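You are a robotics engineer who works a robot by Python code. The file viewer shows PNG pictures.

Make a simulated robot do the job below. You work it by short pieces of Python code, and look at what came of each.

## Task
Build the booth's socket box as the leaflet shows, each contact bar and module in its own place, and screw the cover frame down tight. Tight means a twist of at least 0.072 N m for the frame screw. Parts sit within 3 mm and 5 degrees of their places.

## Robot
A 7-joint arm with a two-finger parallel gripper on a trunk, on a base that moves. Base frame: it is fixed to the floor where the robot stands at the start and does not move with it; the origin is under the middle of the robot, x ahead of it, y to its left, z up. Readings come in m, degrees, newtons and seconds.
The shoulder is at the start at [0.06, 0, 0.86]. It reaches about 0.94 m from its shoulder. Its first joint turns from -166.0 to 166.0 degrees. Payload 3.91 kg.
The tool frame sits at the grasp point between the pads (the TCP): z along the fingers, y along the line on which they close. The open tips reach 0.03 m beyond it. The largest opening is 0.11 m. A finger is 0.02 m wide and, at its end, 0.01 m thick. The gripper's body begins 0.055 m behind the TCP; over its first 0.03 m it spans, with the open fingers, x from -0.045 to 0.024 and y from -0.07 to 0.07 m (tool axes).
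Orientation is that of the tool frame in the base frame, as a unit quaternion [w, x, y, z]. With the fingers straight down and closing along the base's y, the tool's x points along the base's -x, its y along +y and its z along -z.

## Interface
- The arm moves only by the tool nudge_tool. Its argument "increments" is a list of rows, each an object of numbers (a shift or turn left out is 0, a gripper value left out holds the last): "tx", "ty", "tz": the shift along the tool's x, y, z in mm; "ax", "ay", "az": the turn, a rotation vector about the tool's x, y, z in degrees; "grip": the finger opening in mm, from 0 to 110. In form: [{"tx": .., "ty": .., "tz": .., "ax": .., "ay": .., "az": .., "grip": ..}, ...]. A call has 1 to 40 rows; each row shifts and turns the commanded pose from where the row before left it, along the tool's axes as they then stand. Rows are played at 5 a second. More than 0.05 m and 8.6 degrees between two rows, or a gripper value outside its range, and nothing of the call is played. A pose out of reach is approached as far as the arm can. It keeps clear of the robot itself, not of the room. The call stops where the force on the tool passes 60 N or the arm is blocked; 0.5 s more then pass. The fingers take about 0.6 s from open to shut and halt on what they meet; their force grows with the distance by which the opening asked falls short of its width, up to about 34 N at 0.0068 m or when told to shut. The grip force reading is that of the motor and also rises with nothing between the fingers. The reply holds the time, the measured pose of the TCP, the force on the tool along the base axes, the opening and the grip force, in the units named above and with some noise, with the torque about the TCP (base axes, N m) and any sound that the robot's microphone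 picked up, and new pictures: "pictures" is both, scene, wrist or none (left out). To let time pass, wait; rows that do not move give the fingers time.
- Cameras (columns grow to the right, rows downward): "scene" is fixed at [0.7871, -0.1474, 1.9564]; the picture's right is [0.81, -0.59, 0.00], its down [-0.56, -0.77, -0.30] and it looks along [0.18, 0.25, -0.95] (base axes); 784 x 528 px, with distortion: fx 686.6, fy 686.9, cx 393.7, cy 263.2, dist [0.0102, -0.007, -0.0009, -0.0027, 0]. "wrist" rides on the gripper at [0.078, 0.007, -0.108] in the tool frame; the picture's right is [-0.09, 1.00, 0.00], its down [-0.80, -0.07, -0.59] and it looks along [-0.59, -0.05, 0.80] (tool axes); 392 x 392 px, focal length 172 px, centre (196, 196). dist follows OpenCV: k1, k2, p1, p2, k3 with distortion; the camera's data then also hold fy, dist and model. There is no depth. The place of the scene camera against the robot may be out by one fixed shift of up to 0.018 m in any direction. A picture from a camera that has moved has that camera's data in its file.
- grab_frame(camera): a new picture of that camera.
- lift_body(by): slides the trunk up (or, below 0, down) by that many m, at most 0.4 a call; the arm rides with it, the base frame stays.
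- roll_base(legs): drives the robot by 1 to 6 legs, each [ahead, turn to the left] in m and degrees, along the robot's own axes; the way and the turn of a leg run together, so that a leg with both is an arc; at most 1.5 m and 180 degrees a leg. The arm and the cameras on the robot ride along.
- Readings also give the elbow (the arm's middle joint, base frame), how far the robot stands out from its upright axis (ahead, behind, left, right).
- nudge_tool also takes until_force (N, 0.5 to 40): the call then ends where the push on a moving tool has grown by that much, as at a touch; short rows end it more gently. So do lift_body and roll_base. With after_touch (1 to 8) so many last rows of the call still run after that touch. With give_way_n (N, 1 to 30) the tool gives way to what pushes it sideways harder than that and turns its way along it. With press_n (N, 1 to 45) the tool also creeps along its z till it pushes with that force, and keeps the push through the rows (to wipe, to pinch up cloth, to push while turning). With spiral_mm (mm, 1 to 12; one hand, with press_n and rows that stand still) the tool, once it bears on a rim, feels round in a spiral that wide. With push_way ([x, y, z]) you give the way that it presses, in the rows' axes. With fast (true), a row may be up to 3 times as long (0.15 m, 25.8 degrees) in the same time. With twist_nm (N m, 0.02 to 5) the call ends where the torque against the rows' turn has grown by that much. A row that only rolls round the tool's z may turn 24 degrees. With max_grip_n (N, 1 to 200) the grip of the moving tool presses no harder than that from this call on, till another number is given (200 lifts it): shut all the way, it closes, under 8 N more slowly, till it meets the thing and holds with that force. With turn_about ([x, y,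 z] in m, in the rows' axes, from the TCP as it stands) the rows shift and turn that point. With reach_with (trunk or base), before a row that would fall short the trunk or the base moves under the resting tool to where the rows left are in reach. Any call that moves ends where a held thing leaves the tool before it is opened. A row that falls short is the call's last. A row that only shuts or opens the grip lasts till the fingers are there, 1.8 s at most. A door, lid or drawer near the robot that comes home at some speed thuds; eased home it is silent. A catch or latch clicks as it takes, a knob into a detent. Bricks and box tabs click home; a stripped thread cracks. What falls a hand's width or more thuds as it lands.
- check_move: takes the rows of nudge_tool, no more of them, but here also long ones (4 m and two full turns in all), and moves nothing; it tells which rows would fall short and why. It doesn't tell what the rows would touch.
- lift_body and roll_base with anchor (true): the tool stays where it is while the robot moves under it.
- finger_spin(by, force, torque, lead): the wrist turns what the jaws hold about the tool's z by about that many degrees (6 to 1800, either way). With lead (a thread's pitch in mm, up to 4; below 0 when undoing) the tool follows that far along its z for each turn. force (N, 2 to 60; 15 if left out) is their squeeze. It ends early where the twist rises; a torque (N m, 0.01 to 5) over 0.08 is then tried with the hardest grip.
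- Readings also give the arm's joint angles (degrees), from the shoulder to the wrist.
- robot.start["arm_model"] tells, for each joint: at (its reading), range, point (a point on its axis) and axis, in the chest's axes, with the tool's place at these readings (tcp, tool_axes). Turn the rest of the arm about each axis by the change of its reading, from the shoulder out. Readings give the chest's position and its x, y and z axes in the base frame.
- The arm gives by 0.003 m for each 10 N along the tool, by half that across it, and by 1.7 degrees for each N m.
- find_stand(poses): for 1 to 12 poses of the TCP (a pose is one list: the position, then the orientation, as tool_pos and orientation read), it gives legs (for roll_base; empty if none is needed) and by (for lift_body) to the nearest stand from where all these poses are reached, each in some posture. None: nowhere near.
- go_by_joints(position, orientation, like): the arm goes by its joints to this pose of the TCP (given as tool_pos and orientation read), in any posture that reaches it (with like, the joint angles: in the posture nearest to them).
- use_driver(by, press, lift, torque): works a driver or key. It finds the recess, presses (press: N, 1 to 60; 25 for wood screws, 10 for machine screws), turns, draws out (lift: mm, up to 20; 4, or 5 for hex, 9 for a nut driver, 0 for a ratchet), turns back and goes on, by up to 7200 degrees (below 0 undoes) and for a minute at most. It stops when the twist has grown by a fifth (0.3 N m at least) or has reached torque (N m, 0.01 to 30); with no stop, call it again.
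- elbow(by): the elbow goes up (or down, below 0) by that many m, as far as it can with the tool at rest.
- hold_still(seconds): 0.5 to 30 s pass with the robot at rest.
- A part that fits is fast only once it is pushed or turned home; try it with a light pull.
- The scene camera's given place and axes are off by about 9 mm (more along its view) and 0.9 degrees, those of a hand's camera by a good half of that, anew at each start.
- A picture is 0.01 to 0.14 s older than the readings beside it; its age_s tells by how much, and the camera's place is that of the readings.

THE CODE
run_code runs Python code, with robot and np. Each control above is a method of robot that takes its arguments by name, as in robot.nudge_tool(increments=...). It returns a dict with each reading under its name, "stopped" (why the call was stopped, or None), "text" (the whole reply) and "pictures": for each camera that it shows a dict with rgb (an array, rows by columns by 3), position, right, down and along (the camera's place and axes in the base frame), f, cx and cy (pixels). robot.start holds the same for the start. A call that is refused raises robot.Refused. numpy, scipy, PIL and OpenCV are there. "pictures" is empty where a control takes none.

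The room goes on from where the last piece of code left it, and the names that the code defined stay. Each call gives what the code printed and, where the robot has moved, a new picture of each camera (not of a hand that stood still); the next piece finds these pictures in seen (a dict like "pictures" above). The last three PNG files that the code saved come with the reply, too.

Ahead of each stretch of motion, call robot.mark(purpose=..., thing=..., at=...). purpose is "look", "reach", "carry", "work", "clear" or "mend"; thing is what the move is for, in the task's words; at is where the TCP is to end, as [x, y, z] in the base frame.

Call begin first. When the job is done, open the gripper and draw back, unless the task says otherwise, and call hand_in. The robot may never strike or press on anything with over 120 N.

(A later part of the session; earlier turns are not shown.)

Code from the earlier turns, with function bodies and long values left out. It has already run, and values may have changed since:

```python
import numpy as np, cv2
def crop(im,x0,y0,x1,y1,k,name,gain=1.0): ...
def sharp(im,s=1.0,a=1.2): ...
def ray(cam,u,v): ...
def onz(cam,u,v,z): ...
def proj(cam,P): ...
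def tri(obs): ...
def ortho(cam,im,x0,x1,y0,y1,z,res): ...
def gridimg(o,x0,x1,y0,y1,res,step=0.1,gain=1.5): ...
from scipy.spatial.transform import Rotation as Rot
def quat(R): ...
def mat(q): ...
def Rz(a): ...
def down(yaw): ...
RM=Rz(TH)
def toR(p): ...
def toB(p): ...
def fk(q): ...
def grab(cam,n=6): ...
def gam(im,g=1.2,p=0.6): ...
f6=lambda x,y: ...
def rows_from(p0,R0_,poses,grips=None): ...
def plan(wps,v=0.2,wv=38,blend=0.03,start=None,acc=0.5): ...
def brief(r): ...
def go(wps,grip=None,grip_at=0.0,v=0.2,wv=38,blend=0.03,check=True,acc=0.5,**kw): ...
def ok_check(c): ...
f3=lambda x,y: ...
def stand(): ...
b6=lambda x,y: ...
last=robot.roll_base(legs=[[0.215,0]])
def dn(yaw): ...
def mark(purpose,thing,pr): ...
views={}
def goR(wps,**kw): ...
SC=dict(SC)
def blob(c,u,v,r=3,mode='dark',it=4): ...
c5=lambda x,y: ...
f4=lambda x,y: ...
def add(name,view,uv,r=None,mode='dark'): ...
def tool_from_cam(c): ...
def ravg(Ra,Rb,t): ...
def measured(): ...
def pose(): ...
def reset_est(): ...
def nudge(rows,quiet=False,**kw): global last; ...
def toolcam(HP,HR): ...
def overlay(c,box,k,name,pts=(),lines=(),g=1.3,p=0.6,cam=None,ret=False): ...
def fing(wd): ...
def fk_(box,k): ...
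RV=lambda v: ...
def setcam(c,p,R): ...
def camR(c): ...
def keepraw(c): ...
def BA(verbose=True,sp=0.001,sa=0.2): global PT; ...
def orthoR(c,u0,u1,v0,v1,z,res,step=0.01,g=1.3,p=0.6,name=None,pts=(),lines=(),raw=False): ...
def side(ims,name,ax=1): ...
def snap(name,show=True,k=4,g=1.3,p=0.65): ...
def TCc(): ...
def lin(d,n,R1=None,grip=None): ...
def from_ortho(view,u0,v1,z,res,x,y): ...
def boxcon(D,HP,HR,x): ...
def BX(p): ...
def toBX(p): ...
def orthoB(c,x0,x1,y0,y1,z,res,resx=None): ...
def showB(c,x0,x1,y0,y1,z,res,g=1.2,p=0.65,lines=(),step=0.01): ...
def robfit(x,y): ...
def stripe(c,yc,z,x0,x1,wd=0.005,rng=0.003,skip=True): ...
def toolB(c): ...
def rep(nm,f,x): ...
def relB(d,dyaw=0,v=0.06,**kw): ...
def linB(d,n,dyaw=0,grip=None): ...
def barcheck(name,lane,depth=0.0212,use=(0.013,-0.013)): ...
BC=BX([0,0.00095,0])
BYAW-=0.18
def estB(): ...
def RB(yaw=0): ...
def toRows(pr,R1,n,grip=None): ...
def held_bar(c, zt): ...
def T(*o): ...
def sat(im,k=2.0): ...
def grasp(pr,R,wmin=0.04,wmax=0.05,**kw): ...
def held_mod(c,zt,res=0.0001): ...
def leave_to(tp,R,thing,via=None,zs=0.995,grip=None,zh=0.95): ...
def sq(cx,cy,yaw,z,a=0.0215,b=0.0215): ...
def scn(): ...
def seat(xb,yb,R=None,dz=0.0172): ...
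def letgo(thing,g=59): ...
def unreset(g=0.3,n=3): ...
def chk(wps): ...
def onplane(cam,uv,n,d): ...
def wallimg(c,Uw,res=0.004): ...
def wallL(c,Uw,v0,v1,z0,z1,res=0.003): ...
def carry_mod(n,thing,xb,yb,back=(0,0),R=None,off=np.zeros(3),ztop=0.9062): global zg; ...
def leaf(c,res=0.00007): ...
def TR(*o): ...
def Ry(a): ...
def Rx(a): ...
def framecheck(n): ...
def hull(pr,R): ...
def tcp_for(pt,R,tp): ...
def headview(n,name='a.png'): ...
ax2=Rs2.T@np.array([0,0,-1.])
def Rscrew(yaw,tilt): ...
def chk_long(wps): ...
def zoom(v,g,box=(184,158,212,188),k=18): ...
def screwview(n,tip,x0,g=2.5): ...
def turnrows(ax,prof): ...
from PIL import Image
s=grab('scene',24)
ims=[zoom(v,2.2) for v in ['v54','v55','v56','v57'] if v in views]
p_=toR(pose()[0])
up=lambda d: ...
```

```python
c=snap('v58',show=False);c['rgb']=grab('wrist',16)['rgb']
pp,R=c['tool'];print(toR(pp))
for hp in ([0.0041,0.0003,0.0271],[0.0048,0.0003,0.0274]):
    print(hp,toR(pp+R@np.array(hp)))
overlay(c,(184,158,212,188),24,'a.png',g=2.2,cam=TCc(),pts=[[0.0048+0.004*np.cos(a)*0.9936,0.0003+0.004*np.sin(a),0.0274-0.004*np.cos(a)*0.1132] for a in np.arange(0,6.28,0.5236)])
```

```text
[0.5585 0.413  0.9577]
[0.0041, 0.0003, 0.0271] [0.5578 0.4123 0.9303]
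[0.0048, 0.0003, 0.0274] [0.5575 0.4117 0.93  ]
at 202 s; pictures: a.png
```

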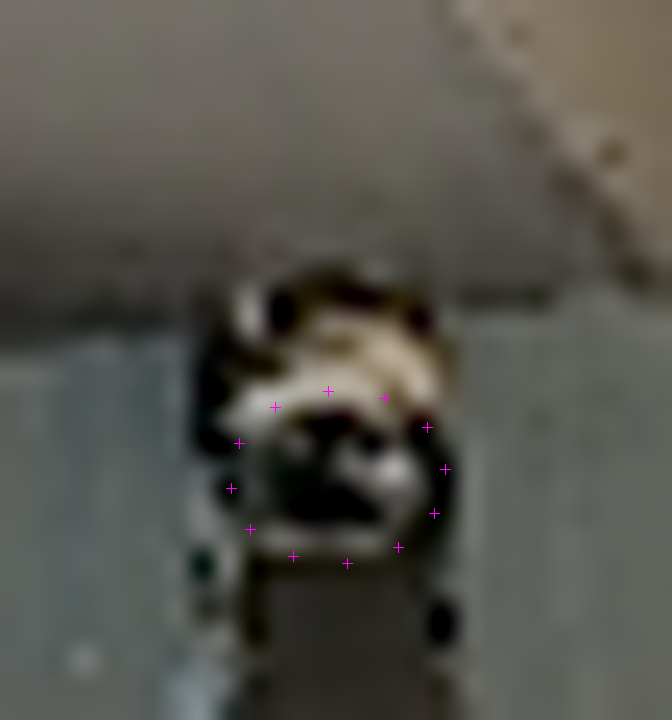

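```python
SL=np.array([0.5577,0.4114])
tgt=[SL[0],SL[1],0.9568]
mark('work','frame screw',tgt)
nudge([dict(up(-0.9),grip=17),{}],quiet=True,max_grip_n=200)
reset_est();brief(last)
p_,R_=pose();p_=toR(p_)
# head stays between the open fingers while the hand turns back
wps=[]
for f in (0.33,0.66):
    R1=Rscrew(57.7+(185-57.7)*f,6.5*max(0,1-f*2))
    q=tcp_for([SL[0],SL[1],0.930],R1,[0.0048*max(0,1-f*2),0,0.0274]);wps.append((q,R1))
wps.append((tgt,dn(185)))
goR(wps,v=0.1,wv=40)
c=headview('v59')
```

```text
t 203.2 room [0.5584 0.4128 0.9575] yawR 57.70 z [ 0.0619  0.0961 -0.9934] F [-0.1 -0.  -1.1] T [ 0.006 -0.019 -0.04 ] w 0.0168 gf 0.1 q [-110.6, 28.1, -8.8, 132.9, -2.9, 14.7, 48.3]  
  >> joints allow a turn about the tool's z of : [0.0, -280.0]
  >> stops so far : 1
t 207.1 room [0.5571 0.4102 0.9563] yawR -174.86 z [-0.0039 -0.0008 -1.    ] F [-0.4  0.5 -0.5] T [-0.013 -0.025  0.01 ] w 0.0168 gf 0.0 q [-72.3, 33.1, 32.4, 130.3, -40.2, 26.6, -47.7]  
  >> joints allow a turn about the tool's z of : [170.0, -150.0]
  >> stops so far : 1
   est [0.558  0.411  0.9565] innov mm [ 0.5 -0.9 -0.6] deg [-0.08  0.19  0.14] chest z 1.1613
at 207 s; pictures: scene, wrist, a.png
```

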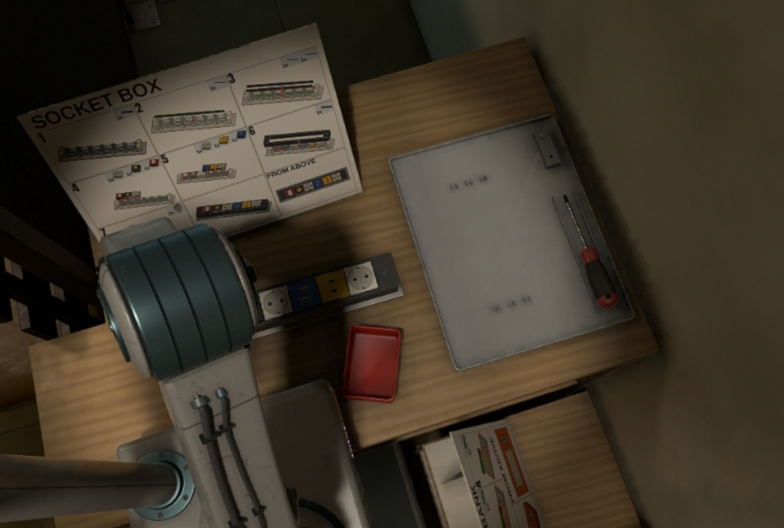

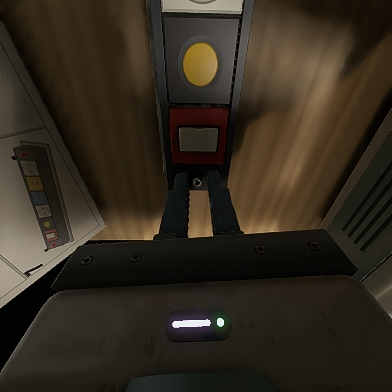

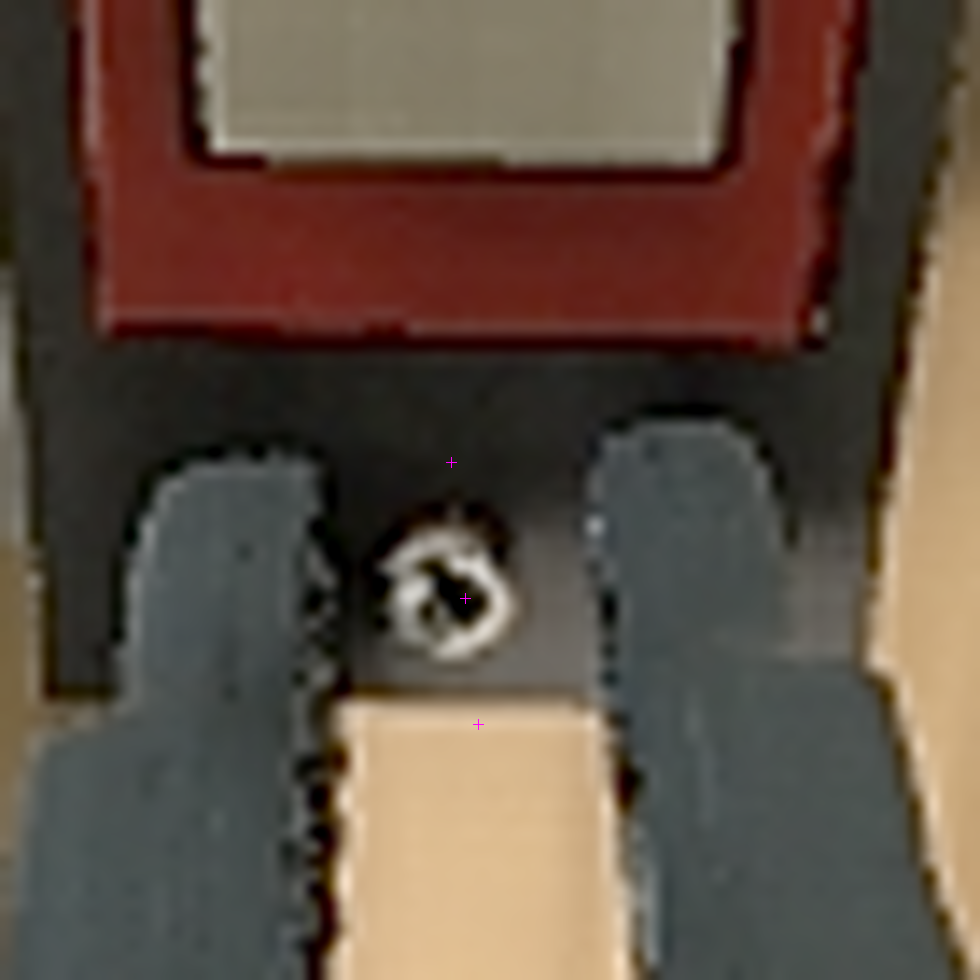

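```python
mark('work','frame screw',[SL[0],SL[1],0.9555])
nudge([dict(ty=-1.1)],quiet=True)
def spin(**kw):
    global last
    last=robot.finger_spin(**kw);reset_est();brief(last)
spin(by=720,lead=0.7,torque=0.11)
c=headview('v60')
```

```text
t 237.0 room [0.5582 0.4116 0.9553] yawR -176.01 z [-0.0039  0.0094 -0.9999] F [ 0.3  0.2 -0.8] T [ 0.012 -0.038 -0.03 ] w 0.015 gf 0.1 q [-68.0, 34.8, 37.7, 130.6, -47.3, 28.1, -40.1]  
  >> mean force : [0.25, -0.06, -0.13]
  >> stops so far : 1
  >> fingers rolled : 720.0
  >> strokes : 6
at 237 s; pictures: scene, wrist, a.png
```

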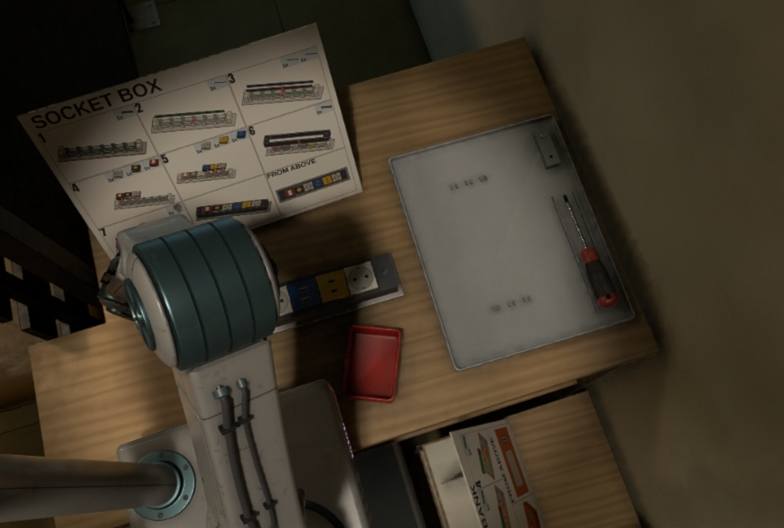

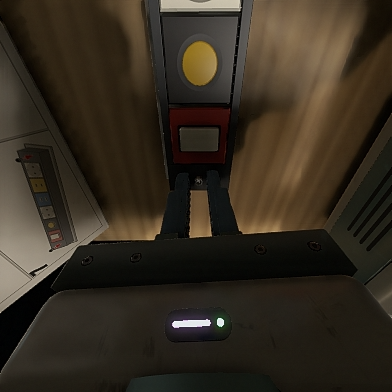

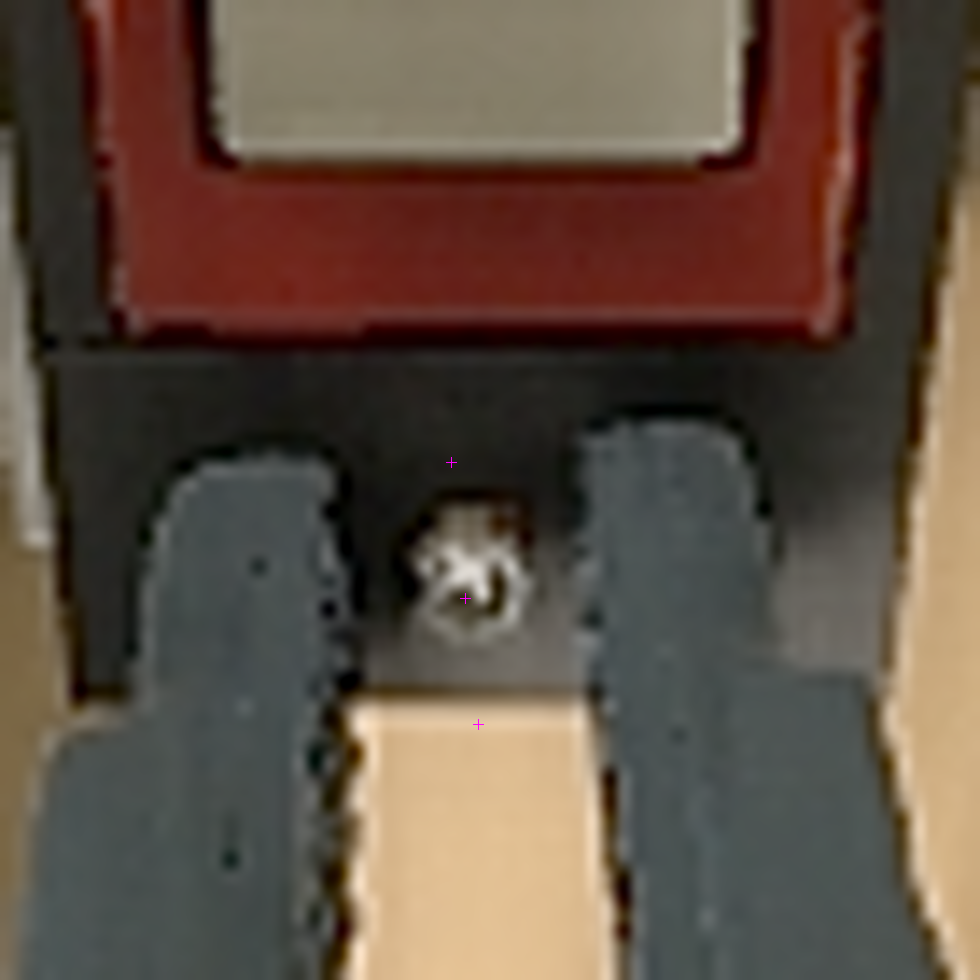

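```python
c=views['v60'];c['rgb']=grab('wrist',16)['rgb']
ims=[]
for v in('v59','v60'):
    c=views[v];print(v,toR(c['tool'][0]))
    ims.append(overlay(c,(183,160,213,195),24,None,g=2.4,ret=True,cam=TCc(),pts=[[0.004*np.cos(a),0.004*np.sin(a),0.027] for a in np.arange(0,6.28,0.7854)]))
side(ims,'a.png')
for z in(0.026,0.027,0.028,0.029):print(z,(proj(TCc(),[0,0,z])-[183,160]+.5)*24)
print((proj(TCc(),[0.001,0,0.027])-[183,160]+.5)*24)
```

```text
v59 [0.5582 0.4105 0.9562]
v60 [0.5584 0.4117 0.9558]
0.026 [365.9734 560.685 ]
0.027 [365.5453 546.6395]
0.028 [365.1216 532.7384]
0.029 [364.7023 518.9796]
[363.2081 524.1211]
at 237 s; pictures: a.png
```

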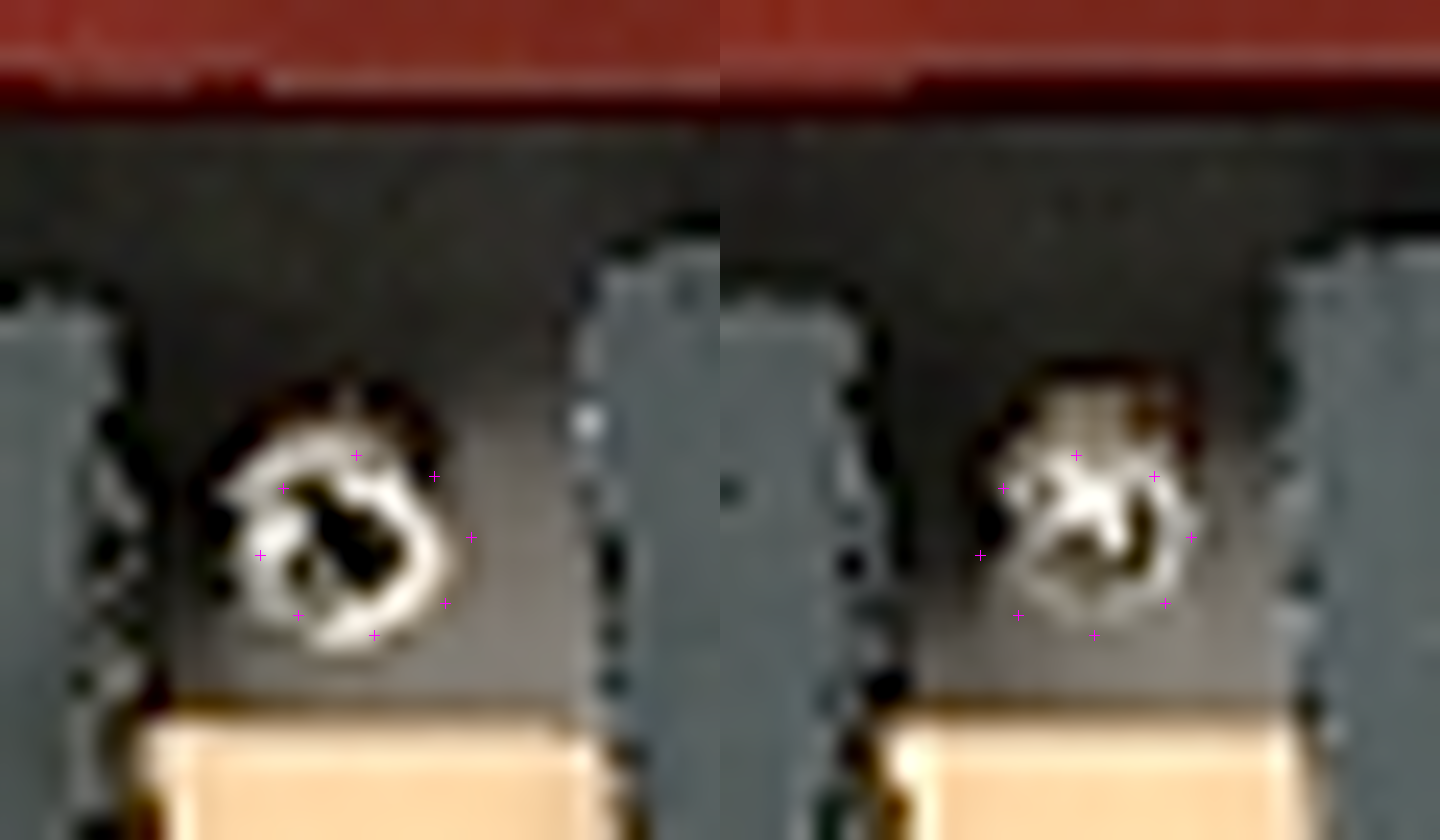

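```python
def px(x,y,box=(183,160),k=24): return (x/k-.5+box[0],y/k-.5+box[1])
for v,hd,ed,rd in(('v59',(335,545),(360,718),(340,112)),('v60',(375,520),(375,712),(350,108))):
    c=views[v]
    e=toBX(toR(onz(c,*px(*ed),0.9215)));r=toBX(toR(onz(c,*px(*rd),0.9215)))
    print(v,'edge',e,'window',r)
    for z in(0.927,0.928,0.929,0.930):print('   ',z,toBX(toR(onz(c,*px(*hd),z))))
c=views['v53'];print(toBX(toR(c['tool'][0])))
side([showB(views[v],-0.175,-0.125,-0.03,0.03,0.9215,0.00012,g=2.5,step=0.005) for v in('v53','v54','v60')],'a.png')
```

```text
v59 edge [-0.1668 -0.002   0.9215] window [-0.1395 -0.0005  0.9215]
    0.927 [-0.155  -0.0006  0.927 ]
    0.928 [-0.1543 -0.0006  0.928 ]
    0.929 [-0.1537 -0.0006  0.929 ]
    0.93 [-0.1531 -0.0006  0.93  ]
v60 edge [-0.1662 -0.0008  0.9215] window [-0.139   0.0003  0.9215]
    0.927 [-0.1535 -0.0007  0.927 ]
    0.928 [-0.1529 -0.0007  0.928 ]
    0.929 [-0.1523 -0.0007  0.929 ]
    0.93 [-0.1517 -0.0006  0.93  ]
[-0.1535 -0.0018  0.9721]
at 237 s; pictures: a.png
```

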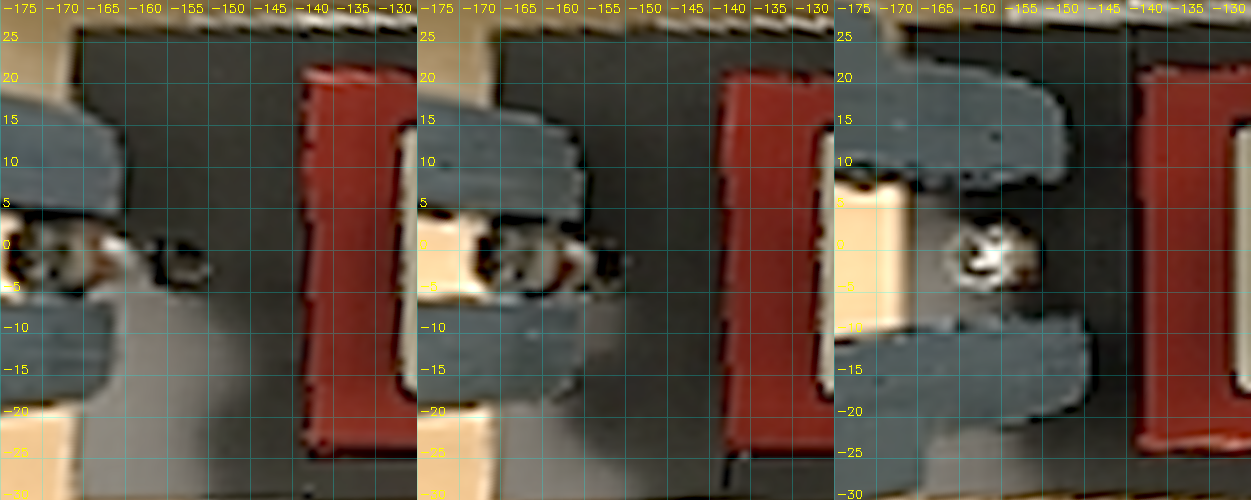

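```python
mark('work','frame screw',[SL[0],SL[1],0.952])
spin(by=1800,lead=0.7,torque=0.11)
def headz(n,name='a.png'):
    c=snap(n,show=False);c['rgb']=grab('wrist',16)['rgb'];print(n,toR(c['tool'][0]))
    a=overlay(c,(183,160,213,195),24,None,g=2.4,ret=True,cam=TCc(),pts=[[0.004*np.cos(a),0.004*np.sin(a),0.027] for a in np.arange(0,6.28,0.7854)])
    b=overlay(c,(163,140,233,210),12,None,g=2.0,ret=True)
    side([a,b],name);return c
c=headz('v61')
```

```text
t 294.1 room [0.5597 0.4116 0.9551] yawR 155.91 z [-0.0013  0.0141 -0.9999] F [-0.5 -0.2  0.3] T [-0.012  0.038  0.   ] w 0.0143 gf 0.0 q [-72.7, 32.9, 32.0, 130.9, -41.9, 25.5, -16.7]  
  >> mean force : [-0.21, -0.57, -0.77]
  >> stops so far : 1
  >> fingers rolled : 929.0
  >> strokes : 12
v61 [0.5591 0.4107 0.9551]
at 294 s; pictures: scene, wrist, a.png
```

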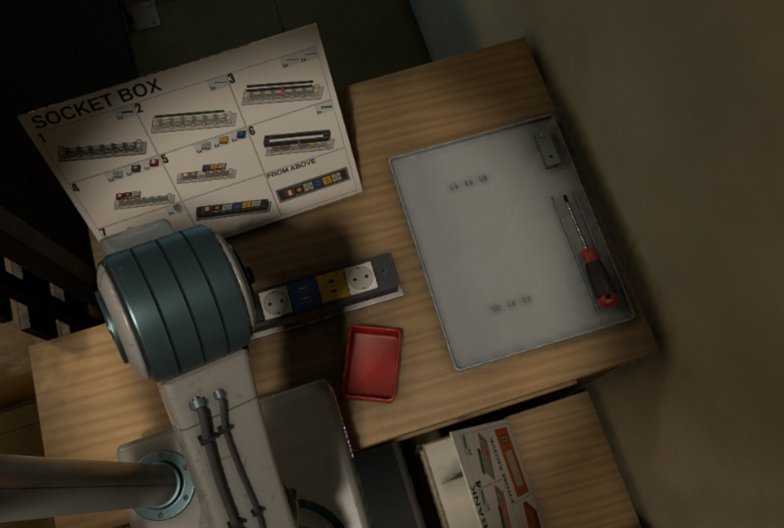

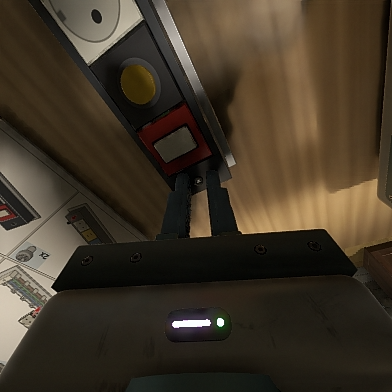

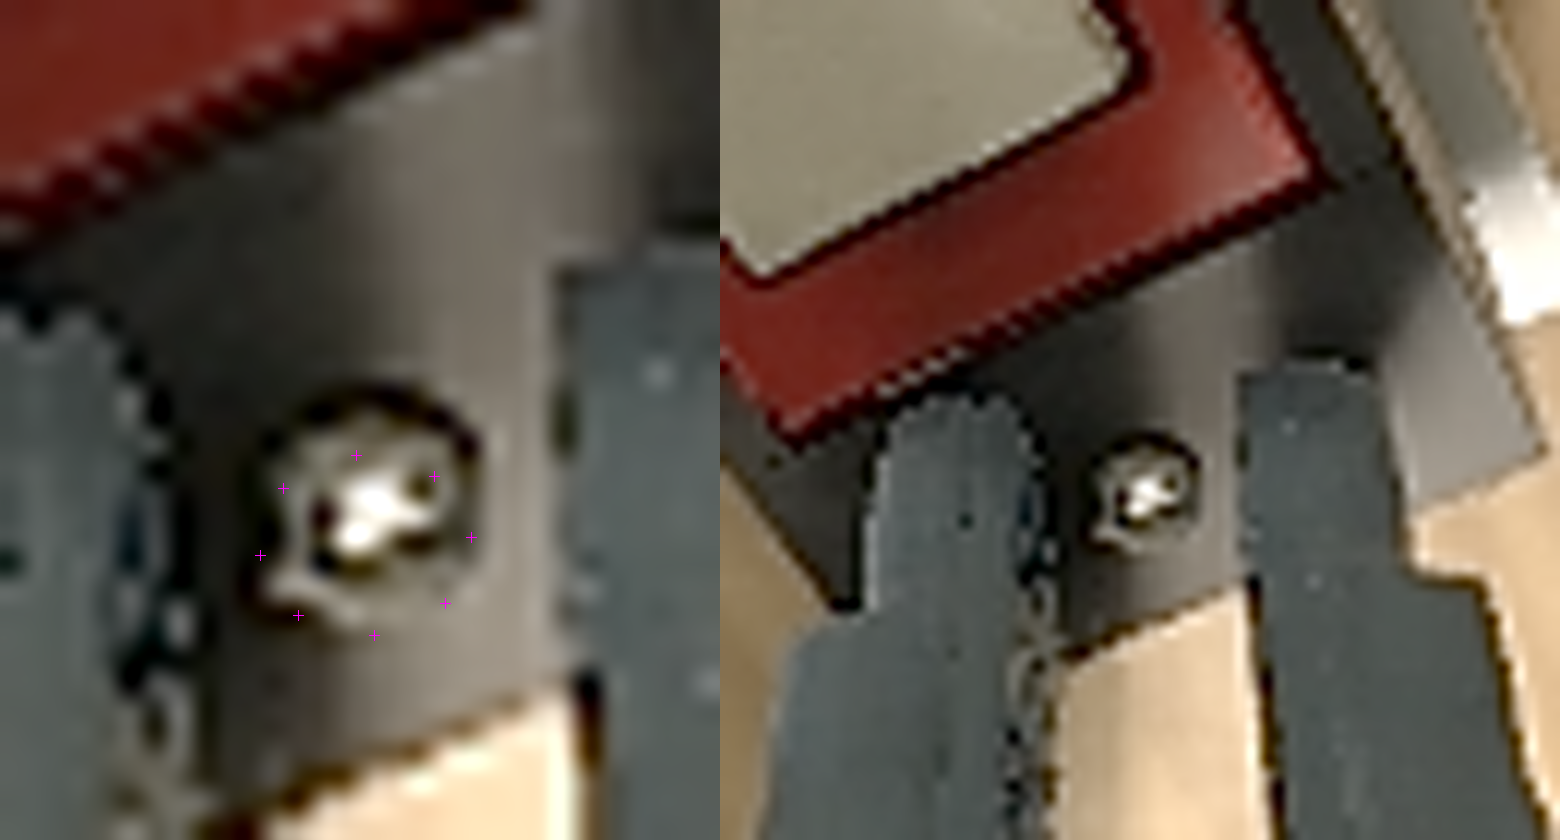

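```python
print(last['text'])
c=views['v61']
e=toBX(toR(onz(c,*px(400,740),0.9215)));r=toBX(toR(onz(c,*px(250,140),0.9215)))
print('edge',e,'window',r,(e+r)/2)
for z in(0.925,0.926,0.927,0.928,0.929,0.930):print('   ',z,toBX(toR(onz(c,*px(368,525),z))))
side([showB(views[v],-0.175,-0.125,-0.03,0.03,0.9215,0.0001,g=2.5,step=0.005) for v in('v59','v60','v61')],'a.png')
```

```text
t: 294.1
tool_pos: [0.6595, 0.2185, 0.9551]
orientation: [-0.007, 0.933, -0.359, -0.001]
ft_force: [-0.5, 0.0, 0.3]
mean force: [-0.21, -0.57, -0.77]
wrist_torque: [0.0, 0.04, 0.0]
gripper_width: 0.0143
grip_force: 0.0
joint angles: [-72.7, 32.9, 32.0, 130.9, -41.9, 25.5, -16.7]
elbow: [0.7283, 0.0483, 1.4633]
trunk travel left (down, up): [-0.606, 0.004]
robot x, y, heading: [0.5528, -0.1366, -18.1]
stands out: [0.25, 0.251, 0.43, 0.258]
chest position: [0.5513, -0.1365, 1.1613]
chest axes: [[0.9515, -0.3078, 0.0], [0.3078, 0.9515, -0.0002], [0.0, 0.0002, 1.0]]
stops so far: 1
fingers rolled: 929.0
strokes: 12
edge [-0.1654  0.0039  0.9215] window [-0.1387 -0.0037  0.9215] [-0.1521  0.0001  0.9215]
    0.925 [-0.1537 -0.0008  0.925 ]
    0.926 [-0.1531 -0.001   0.926 ]
    0.927 [-0.1526 -0.0013  0.927 ]
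    0.928 [-0.152  -0.0016  0.928 ]
    0.929 [-0.1514 -0.0019  0.929 ]
    0.93 [-0.1509 -0.0022  0.93  ]
at 294 s; pictures: a.png
```

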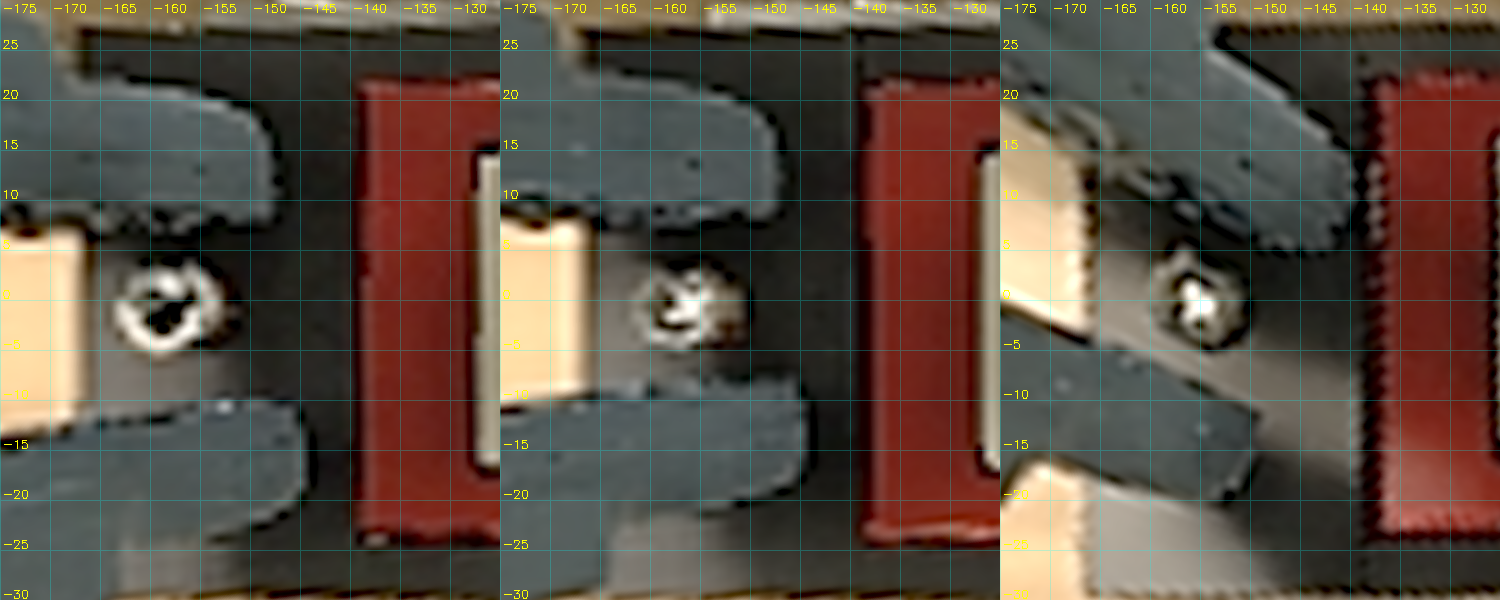

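```python
def avgpose(n=8):
    ps=[];Rs=[]
    for i in range(n):
        p2,R2=tool_from_cam(robot.grab_frame(camera='wrist')['pictures']['wrist']);ps.append(p2);Rs.append(R2)
    return np.mean(ps,0),Rot.from_matrix(np.array(Rs)).mean().as_matrix(),np.std(ps,0)
pa,Ra_,sd=avgpose();print(toR(pa),(RM.T@Ra_)[:,2],sd)
p_,R_=pose();hp=toR(p_+R_@np.array([0.0003,0,0.028]));print(hp)
tgt=[hp[0],hp[1],0.9525]
mark('work','frame screw',[hp[0],hp[1],0.952])
goR([(tgt,dn(200))],v=0.1,wv=40)
c=headz('v62')
```

```text
[0.5585 0.4099 0.955 ] [-0.0011  0.0142 -0.9999] [0. 0. 0.]
[0.5593 0.411  0.9271]
t 296.0 room [0.5587 0.4113 0.9541] yawR -159.59 z [ 0.0019  0.0007 -1.    ] F [-0.9  0.4 -0.4] T [ 0.041 -0.029 -0.03 ] w 0.0143 gf 0.1 q [-64.3, 37.4, 42.4, 130.2, -52.4, 31.2, -52.2]  
  >> joints allow a turn about the tool's z of : [220.0, -140.0]
  >> stops so far : 1
   est [0.5591 0.4109 0.9532] innov mm [-0.4 -0.3  1.4] deg [ 0.04 -0.08  0.42] chest z 1.1613
v62 [0.5589 0.4107 0.9539]
at 296 s; pictures: scene, wrist, a.png
```

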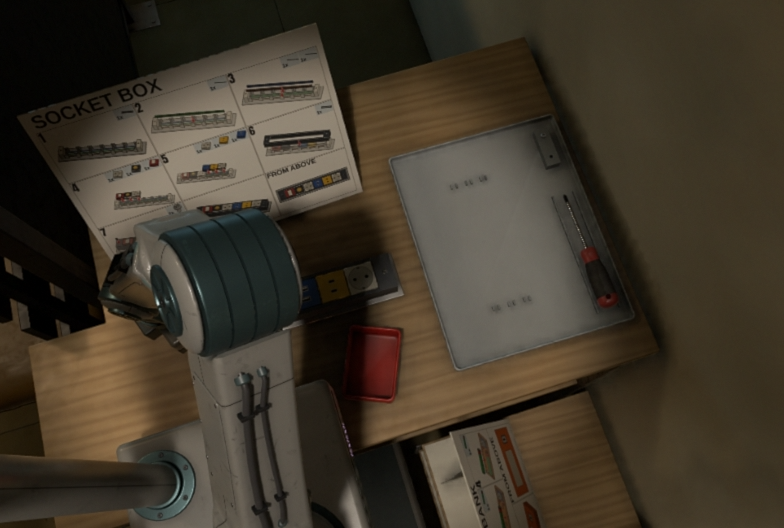

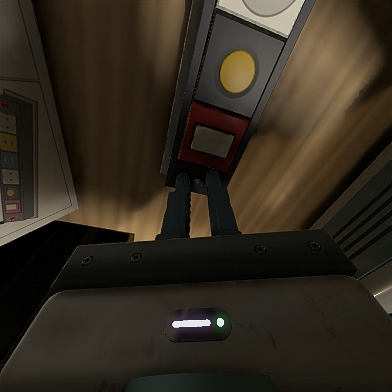

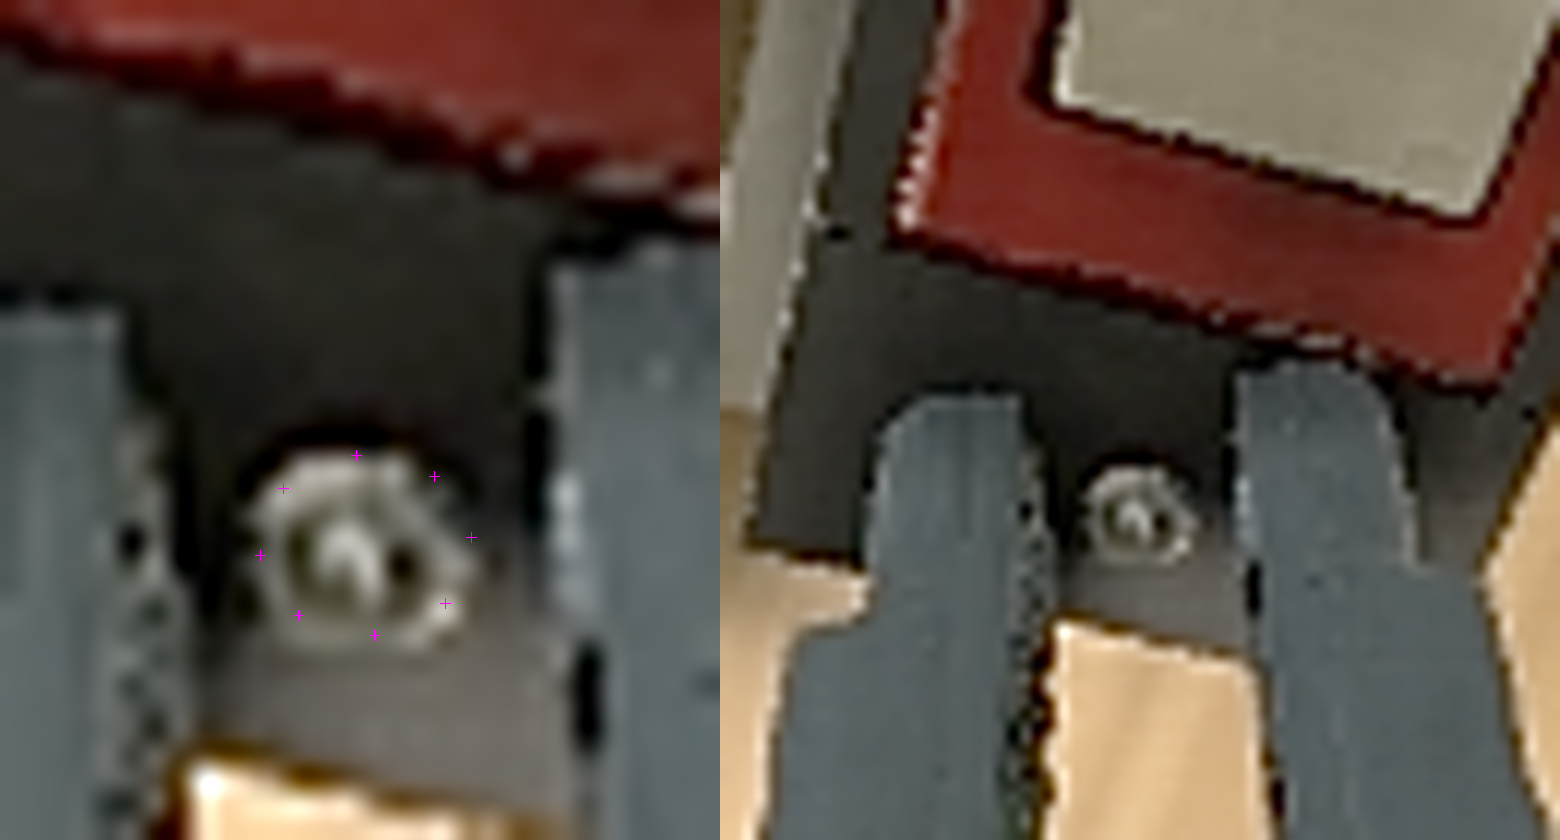

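```python
spin(by=1080,lead=0.7,torque=0.11)
c=headz('v63')
```

```text
t 347.2 room [0.5597 0.4119 0.9583] yawR -178.32 z [ 0.0079  0.0014 -1.    ] F [ 0.4  0.9 -0.2] T [0.019 0.006 0.03 ] w 0.0 gf 20.0 q [-67.1, 35.2, 39.3, 130.1, -48.0, 30.1, -37.0] STOP the grip shut on nothing
  >> mean force : [-0.05, -0.08, -0.03]
  >> stops so far : 1
  >> fingers rolled : 380.0
  >> strokes : 3
v63 [0.5596 0.4117 0.959 ]
at 347 s; pictures: scene, wrist, a.png
```

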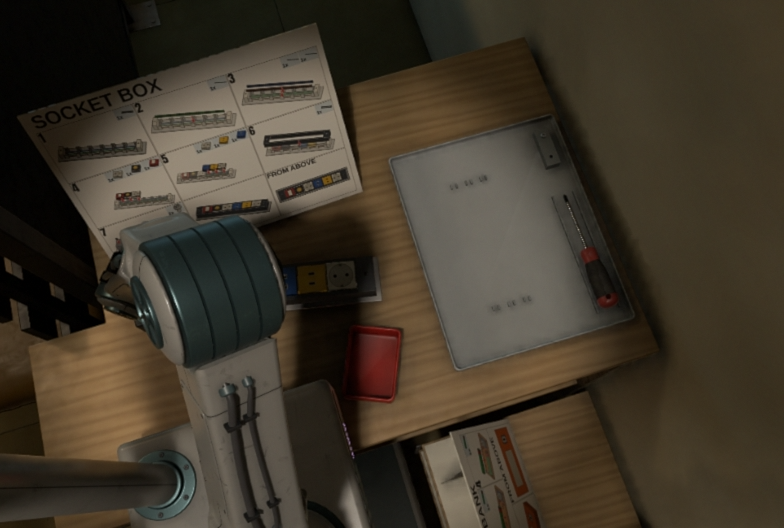

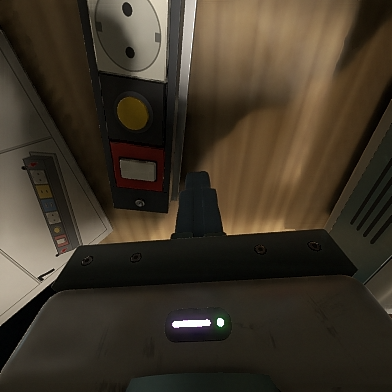

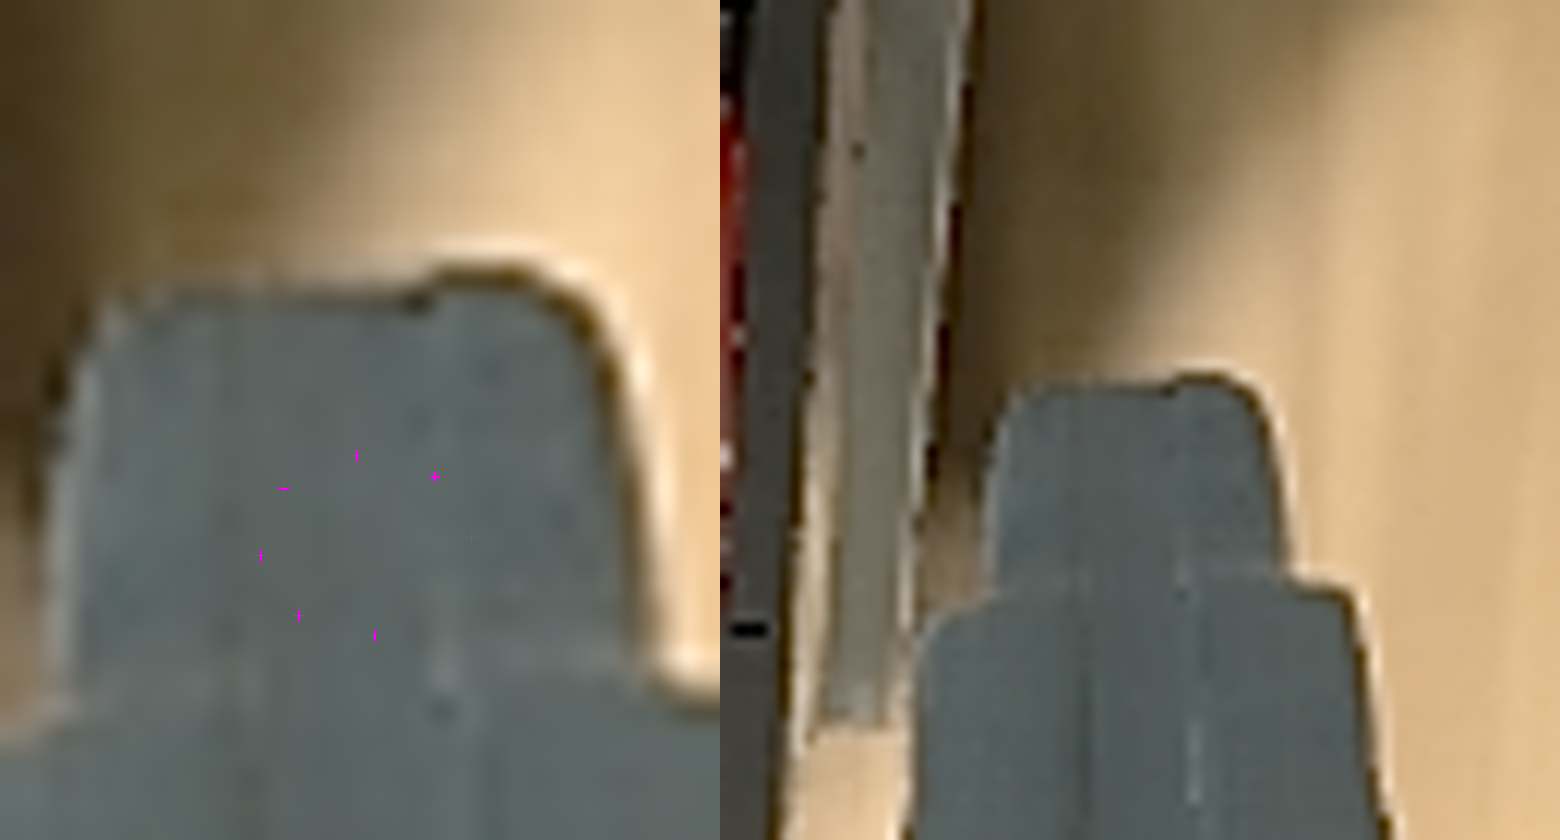

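```python
print(last['text'])
c=views['v63']
Image.fromarray(showB(c,-0.21,-0.03,-0.04,0.11,0.9215,0.00015,g=2.0,step=0.01)).save('a.png')
s=grab('scene',8)
crop(gam(s['rgb'],1.5,0.7),150,150,500,450,4,'b.png')
```

```text
t: 347.2
tool_pos: [0.6596, 0.2188, 0.9583]
orientation: [0.0, 0.99, -0.142, 0.004]
ft_force: [0.7, 0.7, -0.2]
mean force: [-0.05, -0.08, -0.03]
wrist_torque: [0.02, 0.0, 0.03]
gripper_width: 0.0
grip_force: 20.0
joint angles: [-67.1, 35.2, 39.3, 130.1, -48.0, 30.1, -37.0]
elbow: [0.7489, 0.0446, 1.4543]
trunk travel left (down, up): [-0.606, 0.004]
robot x, y, heading: [0.5517, -0.1411, -18.2]
stands out: [0.25, 0.251, 0.429, 0.258]
chest position: [0.5518, -0.1366, 1.1613]
chest axes: [[0.9509, -0.3095, 0.0], [0.3095, 0.9509, -0.0002], [0.0001, 0.0002, 1.0]]
stops so far: 1
fingers rolled: 380.0
strokes: 3
stopped: the grip shut on nothing
at 347 s; pictures: a.png, b.png
```

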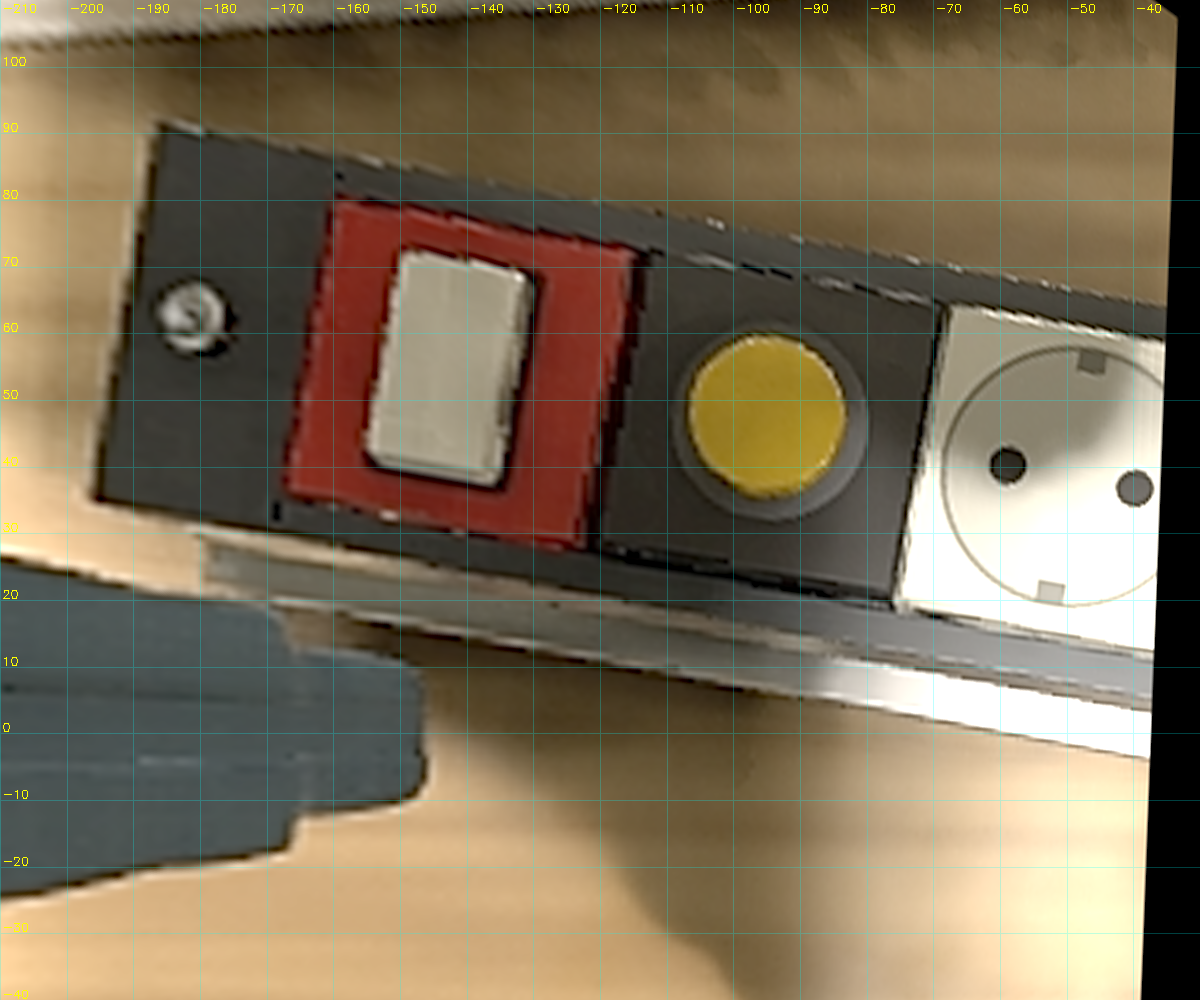

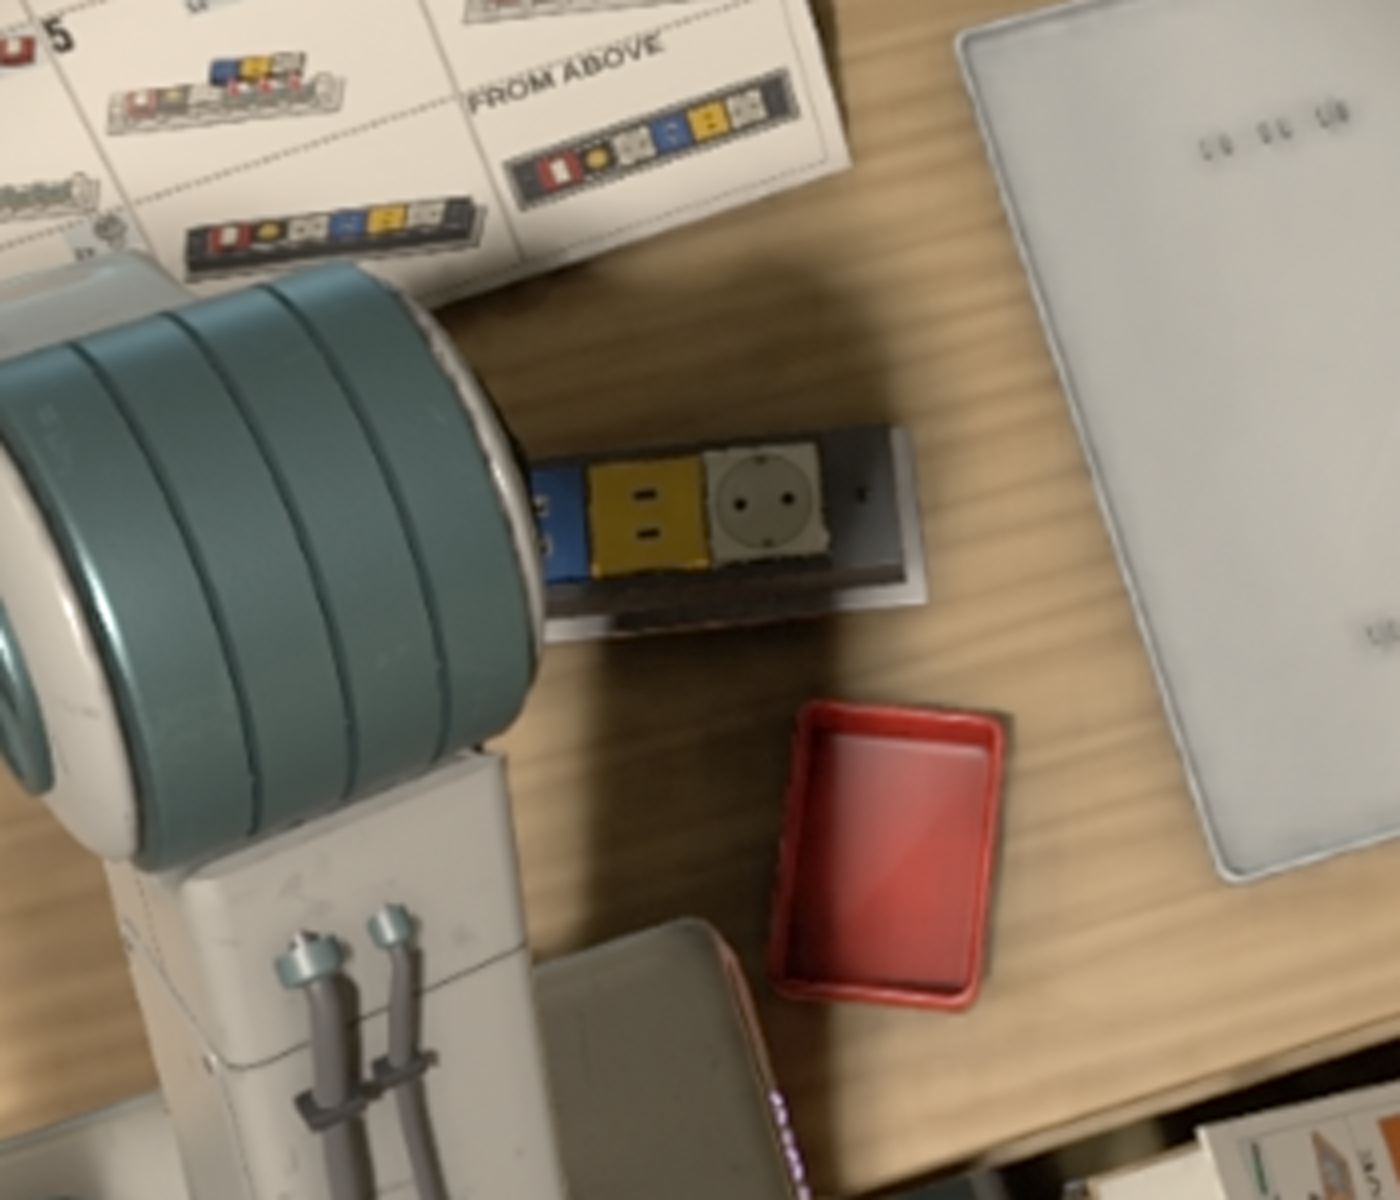

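```python
s=scn()
d=np.abs(s['rgb']/s['rgb'].mean()-SC['rgb']/SC['rgb'].mean()).sum(-1)
side([gam(SC['rgb'],1.6,0.55).astype(np.uint8),gam(s['rgb'],1.6,0.55).astype(np.uint8)],'b.png',0)
BC0,BYAW0=BC.copy(),BYAW;print(BC0,BYAW0)
hl=BX([-0.1778,0.0608,0.9215])
hr=toR(onz(s,150+862/4-.5,150+494/4-.5,0.9215));print(hl,hr,np.linalg.norm(hl-hr),np.degrees(np.arctan2(*(hr-hl)[[1,0]])))
BYAW=float(np.degrees(np.arctan2(*(hr-hl)[[1,0]])));BC=hl+Rz(BYAW)@[0.154,0,0];BC[2]=BC0[2]
print(BC,BC-BC0)
Image.fromarray(showB(views['v63'],-0.18,-0.02,-0.05,0.05,0.9215,0.00012,g=2.0,step=0.01)).save('a.png')
Image.fromarray(showB(s,0.0,0.2,-0.05,0.05,0.9215,0.00015,g=2.5,step=0.01)).save('c.png')
```

```text
[0.7118 0.4083 0.    ] -1.4701001311271185
[0.5356 0.4736 0.9215] [0.8354 0.4099 0.9215] 0.30647673054421376 -12.000046625874965
[0.6863 0.4416 0.    ] [-0.0255  0.0333  0.    ]
at 347 s; pictures: b.png, a.png, c.png
```

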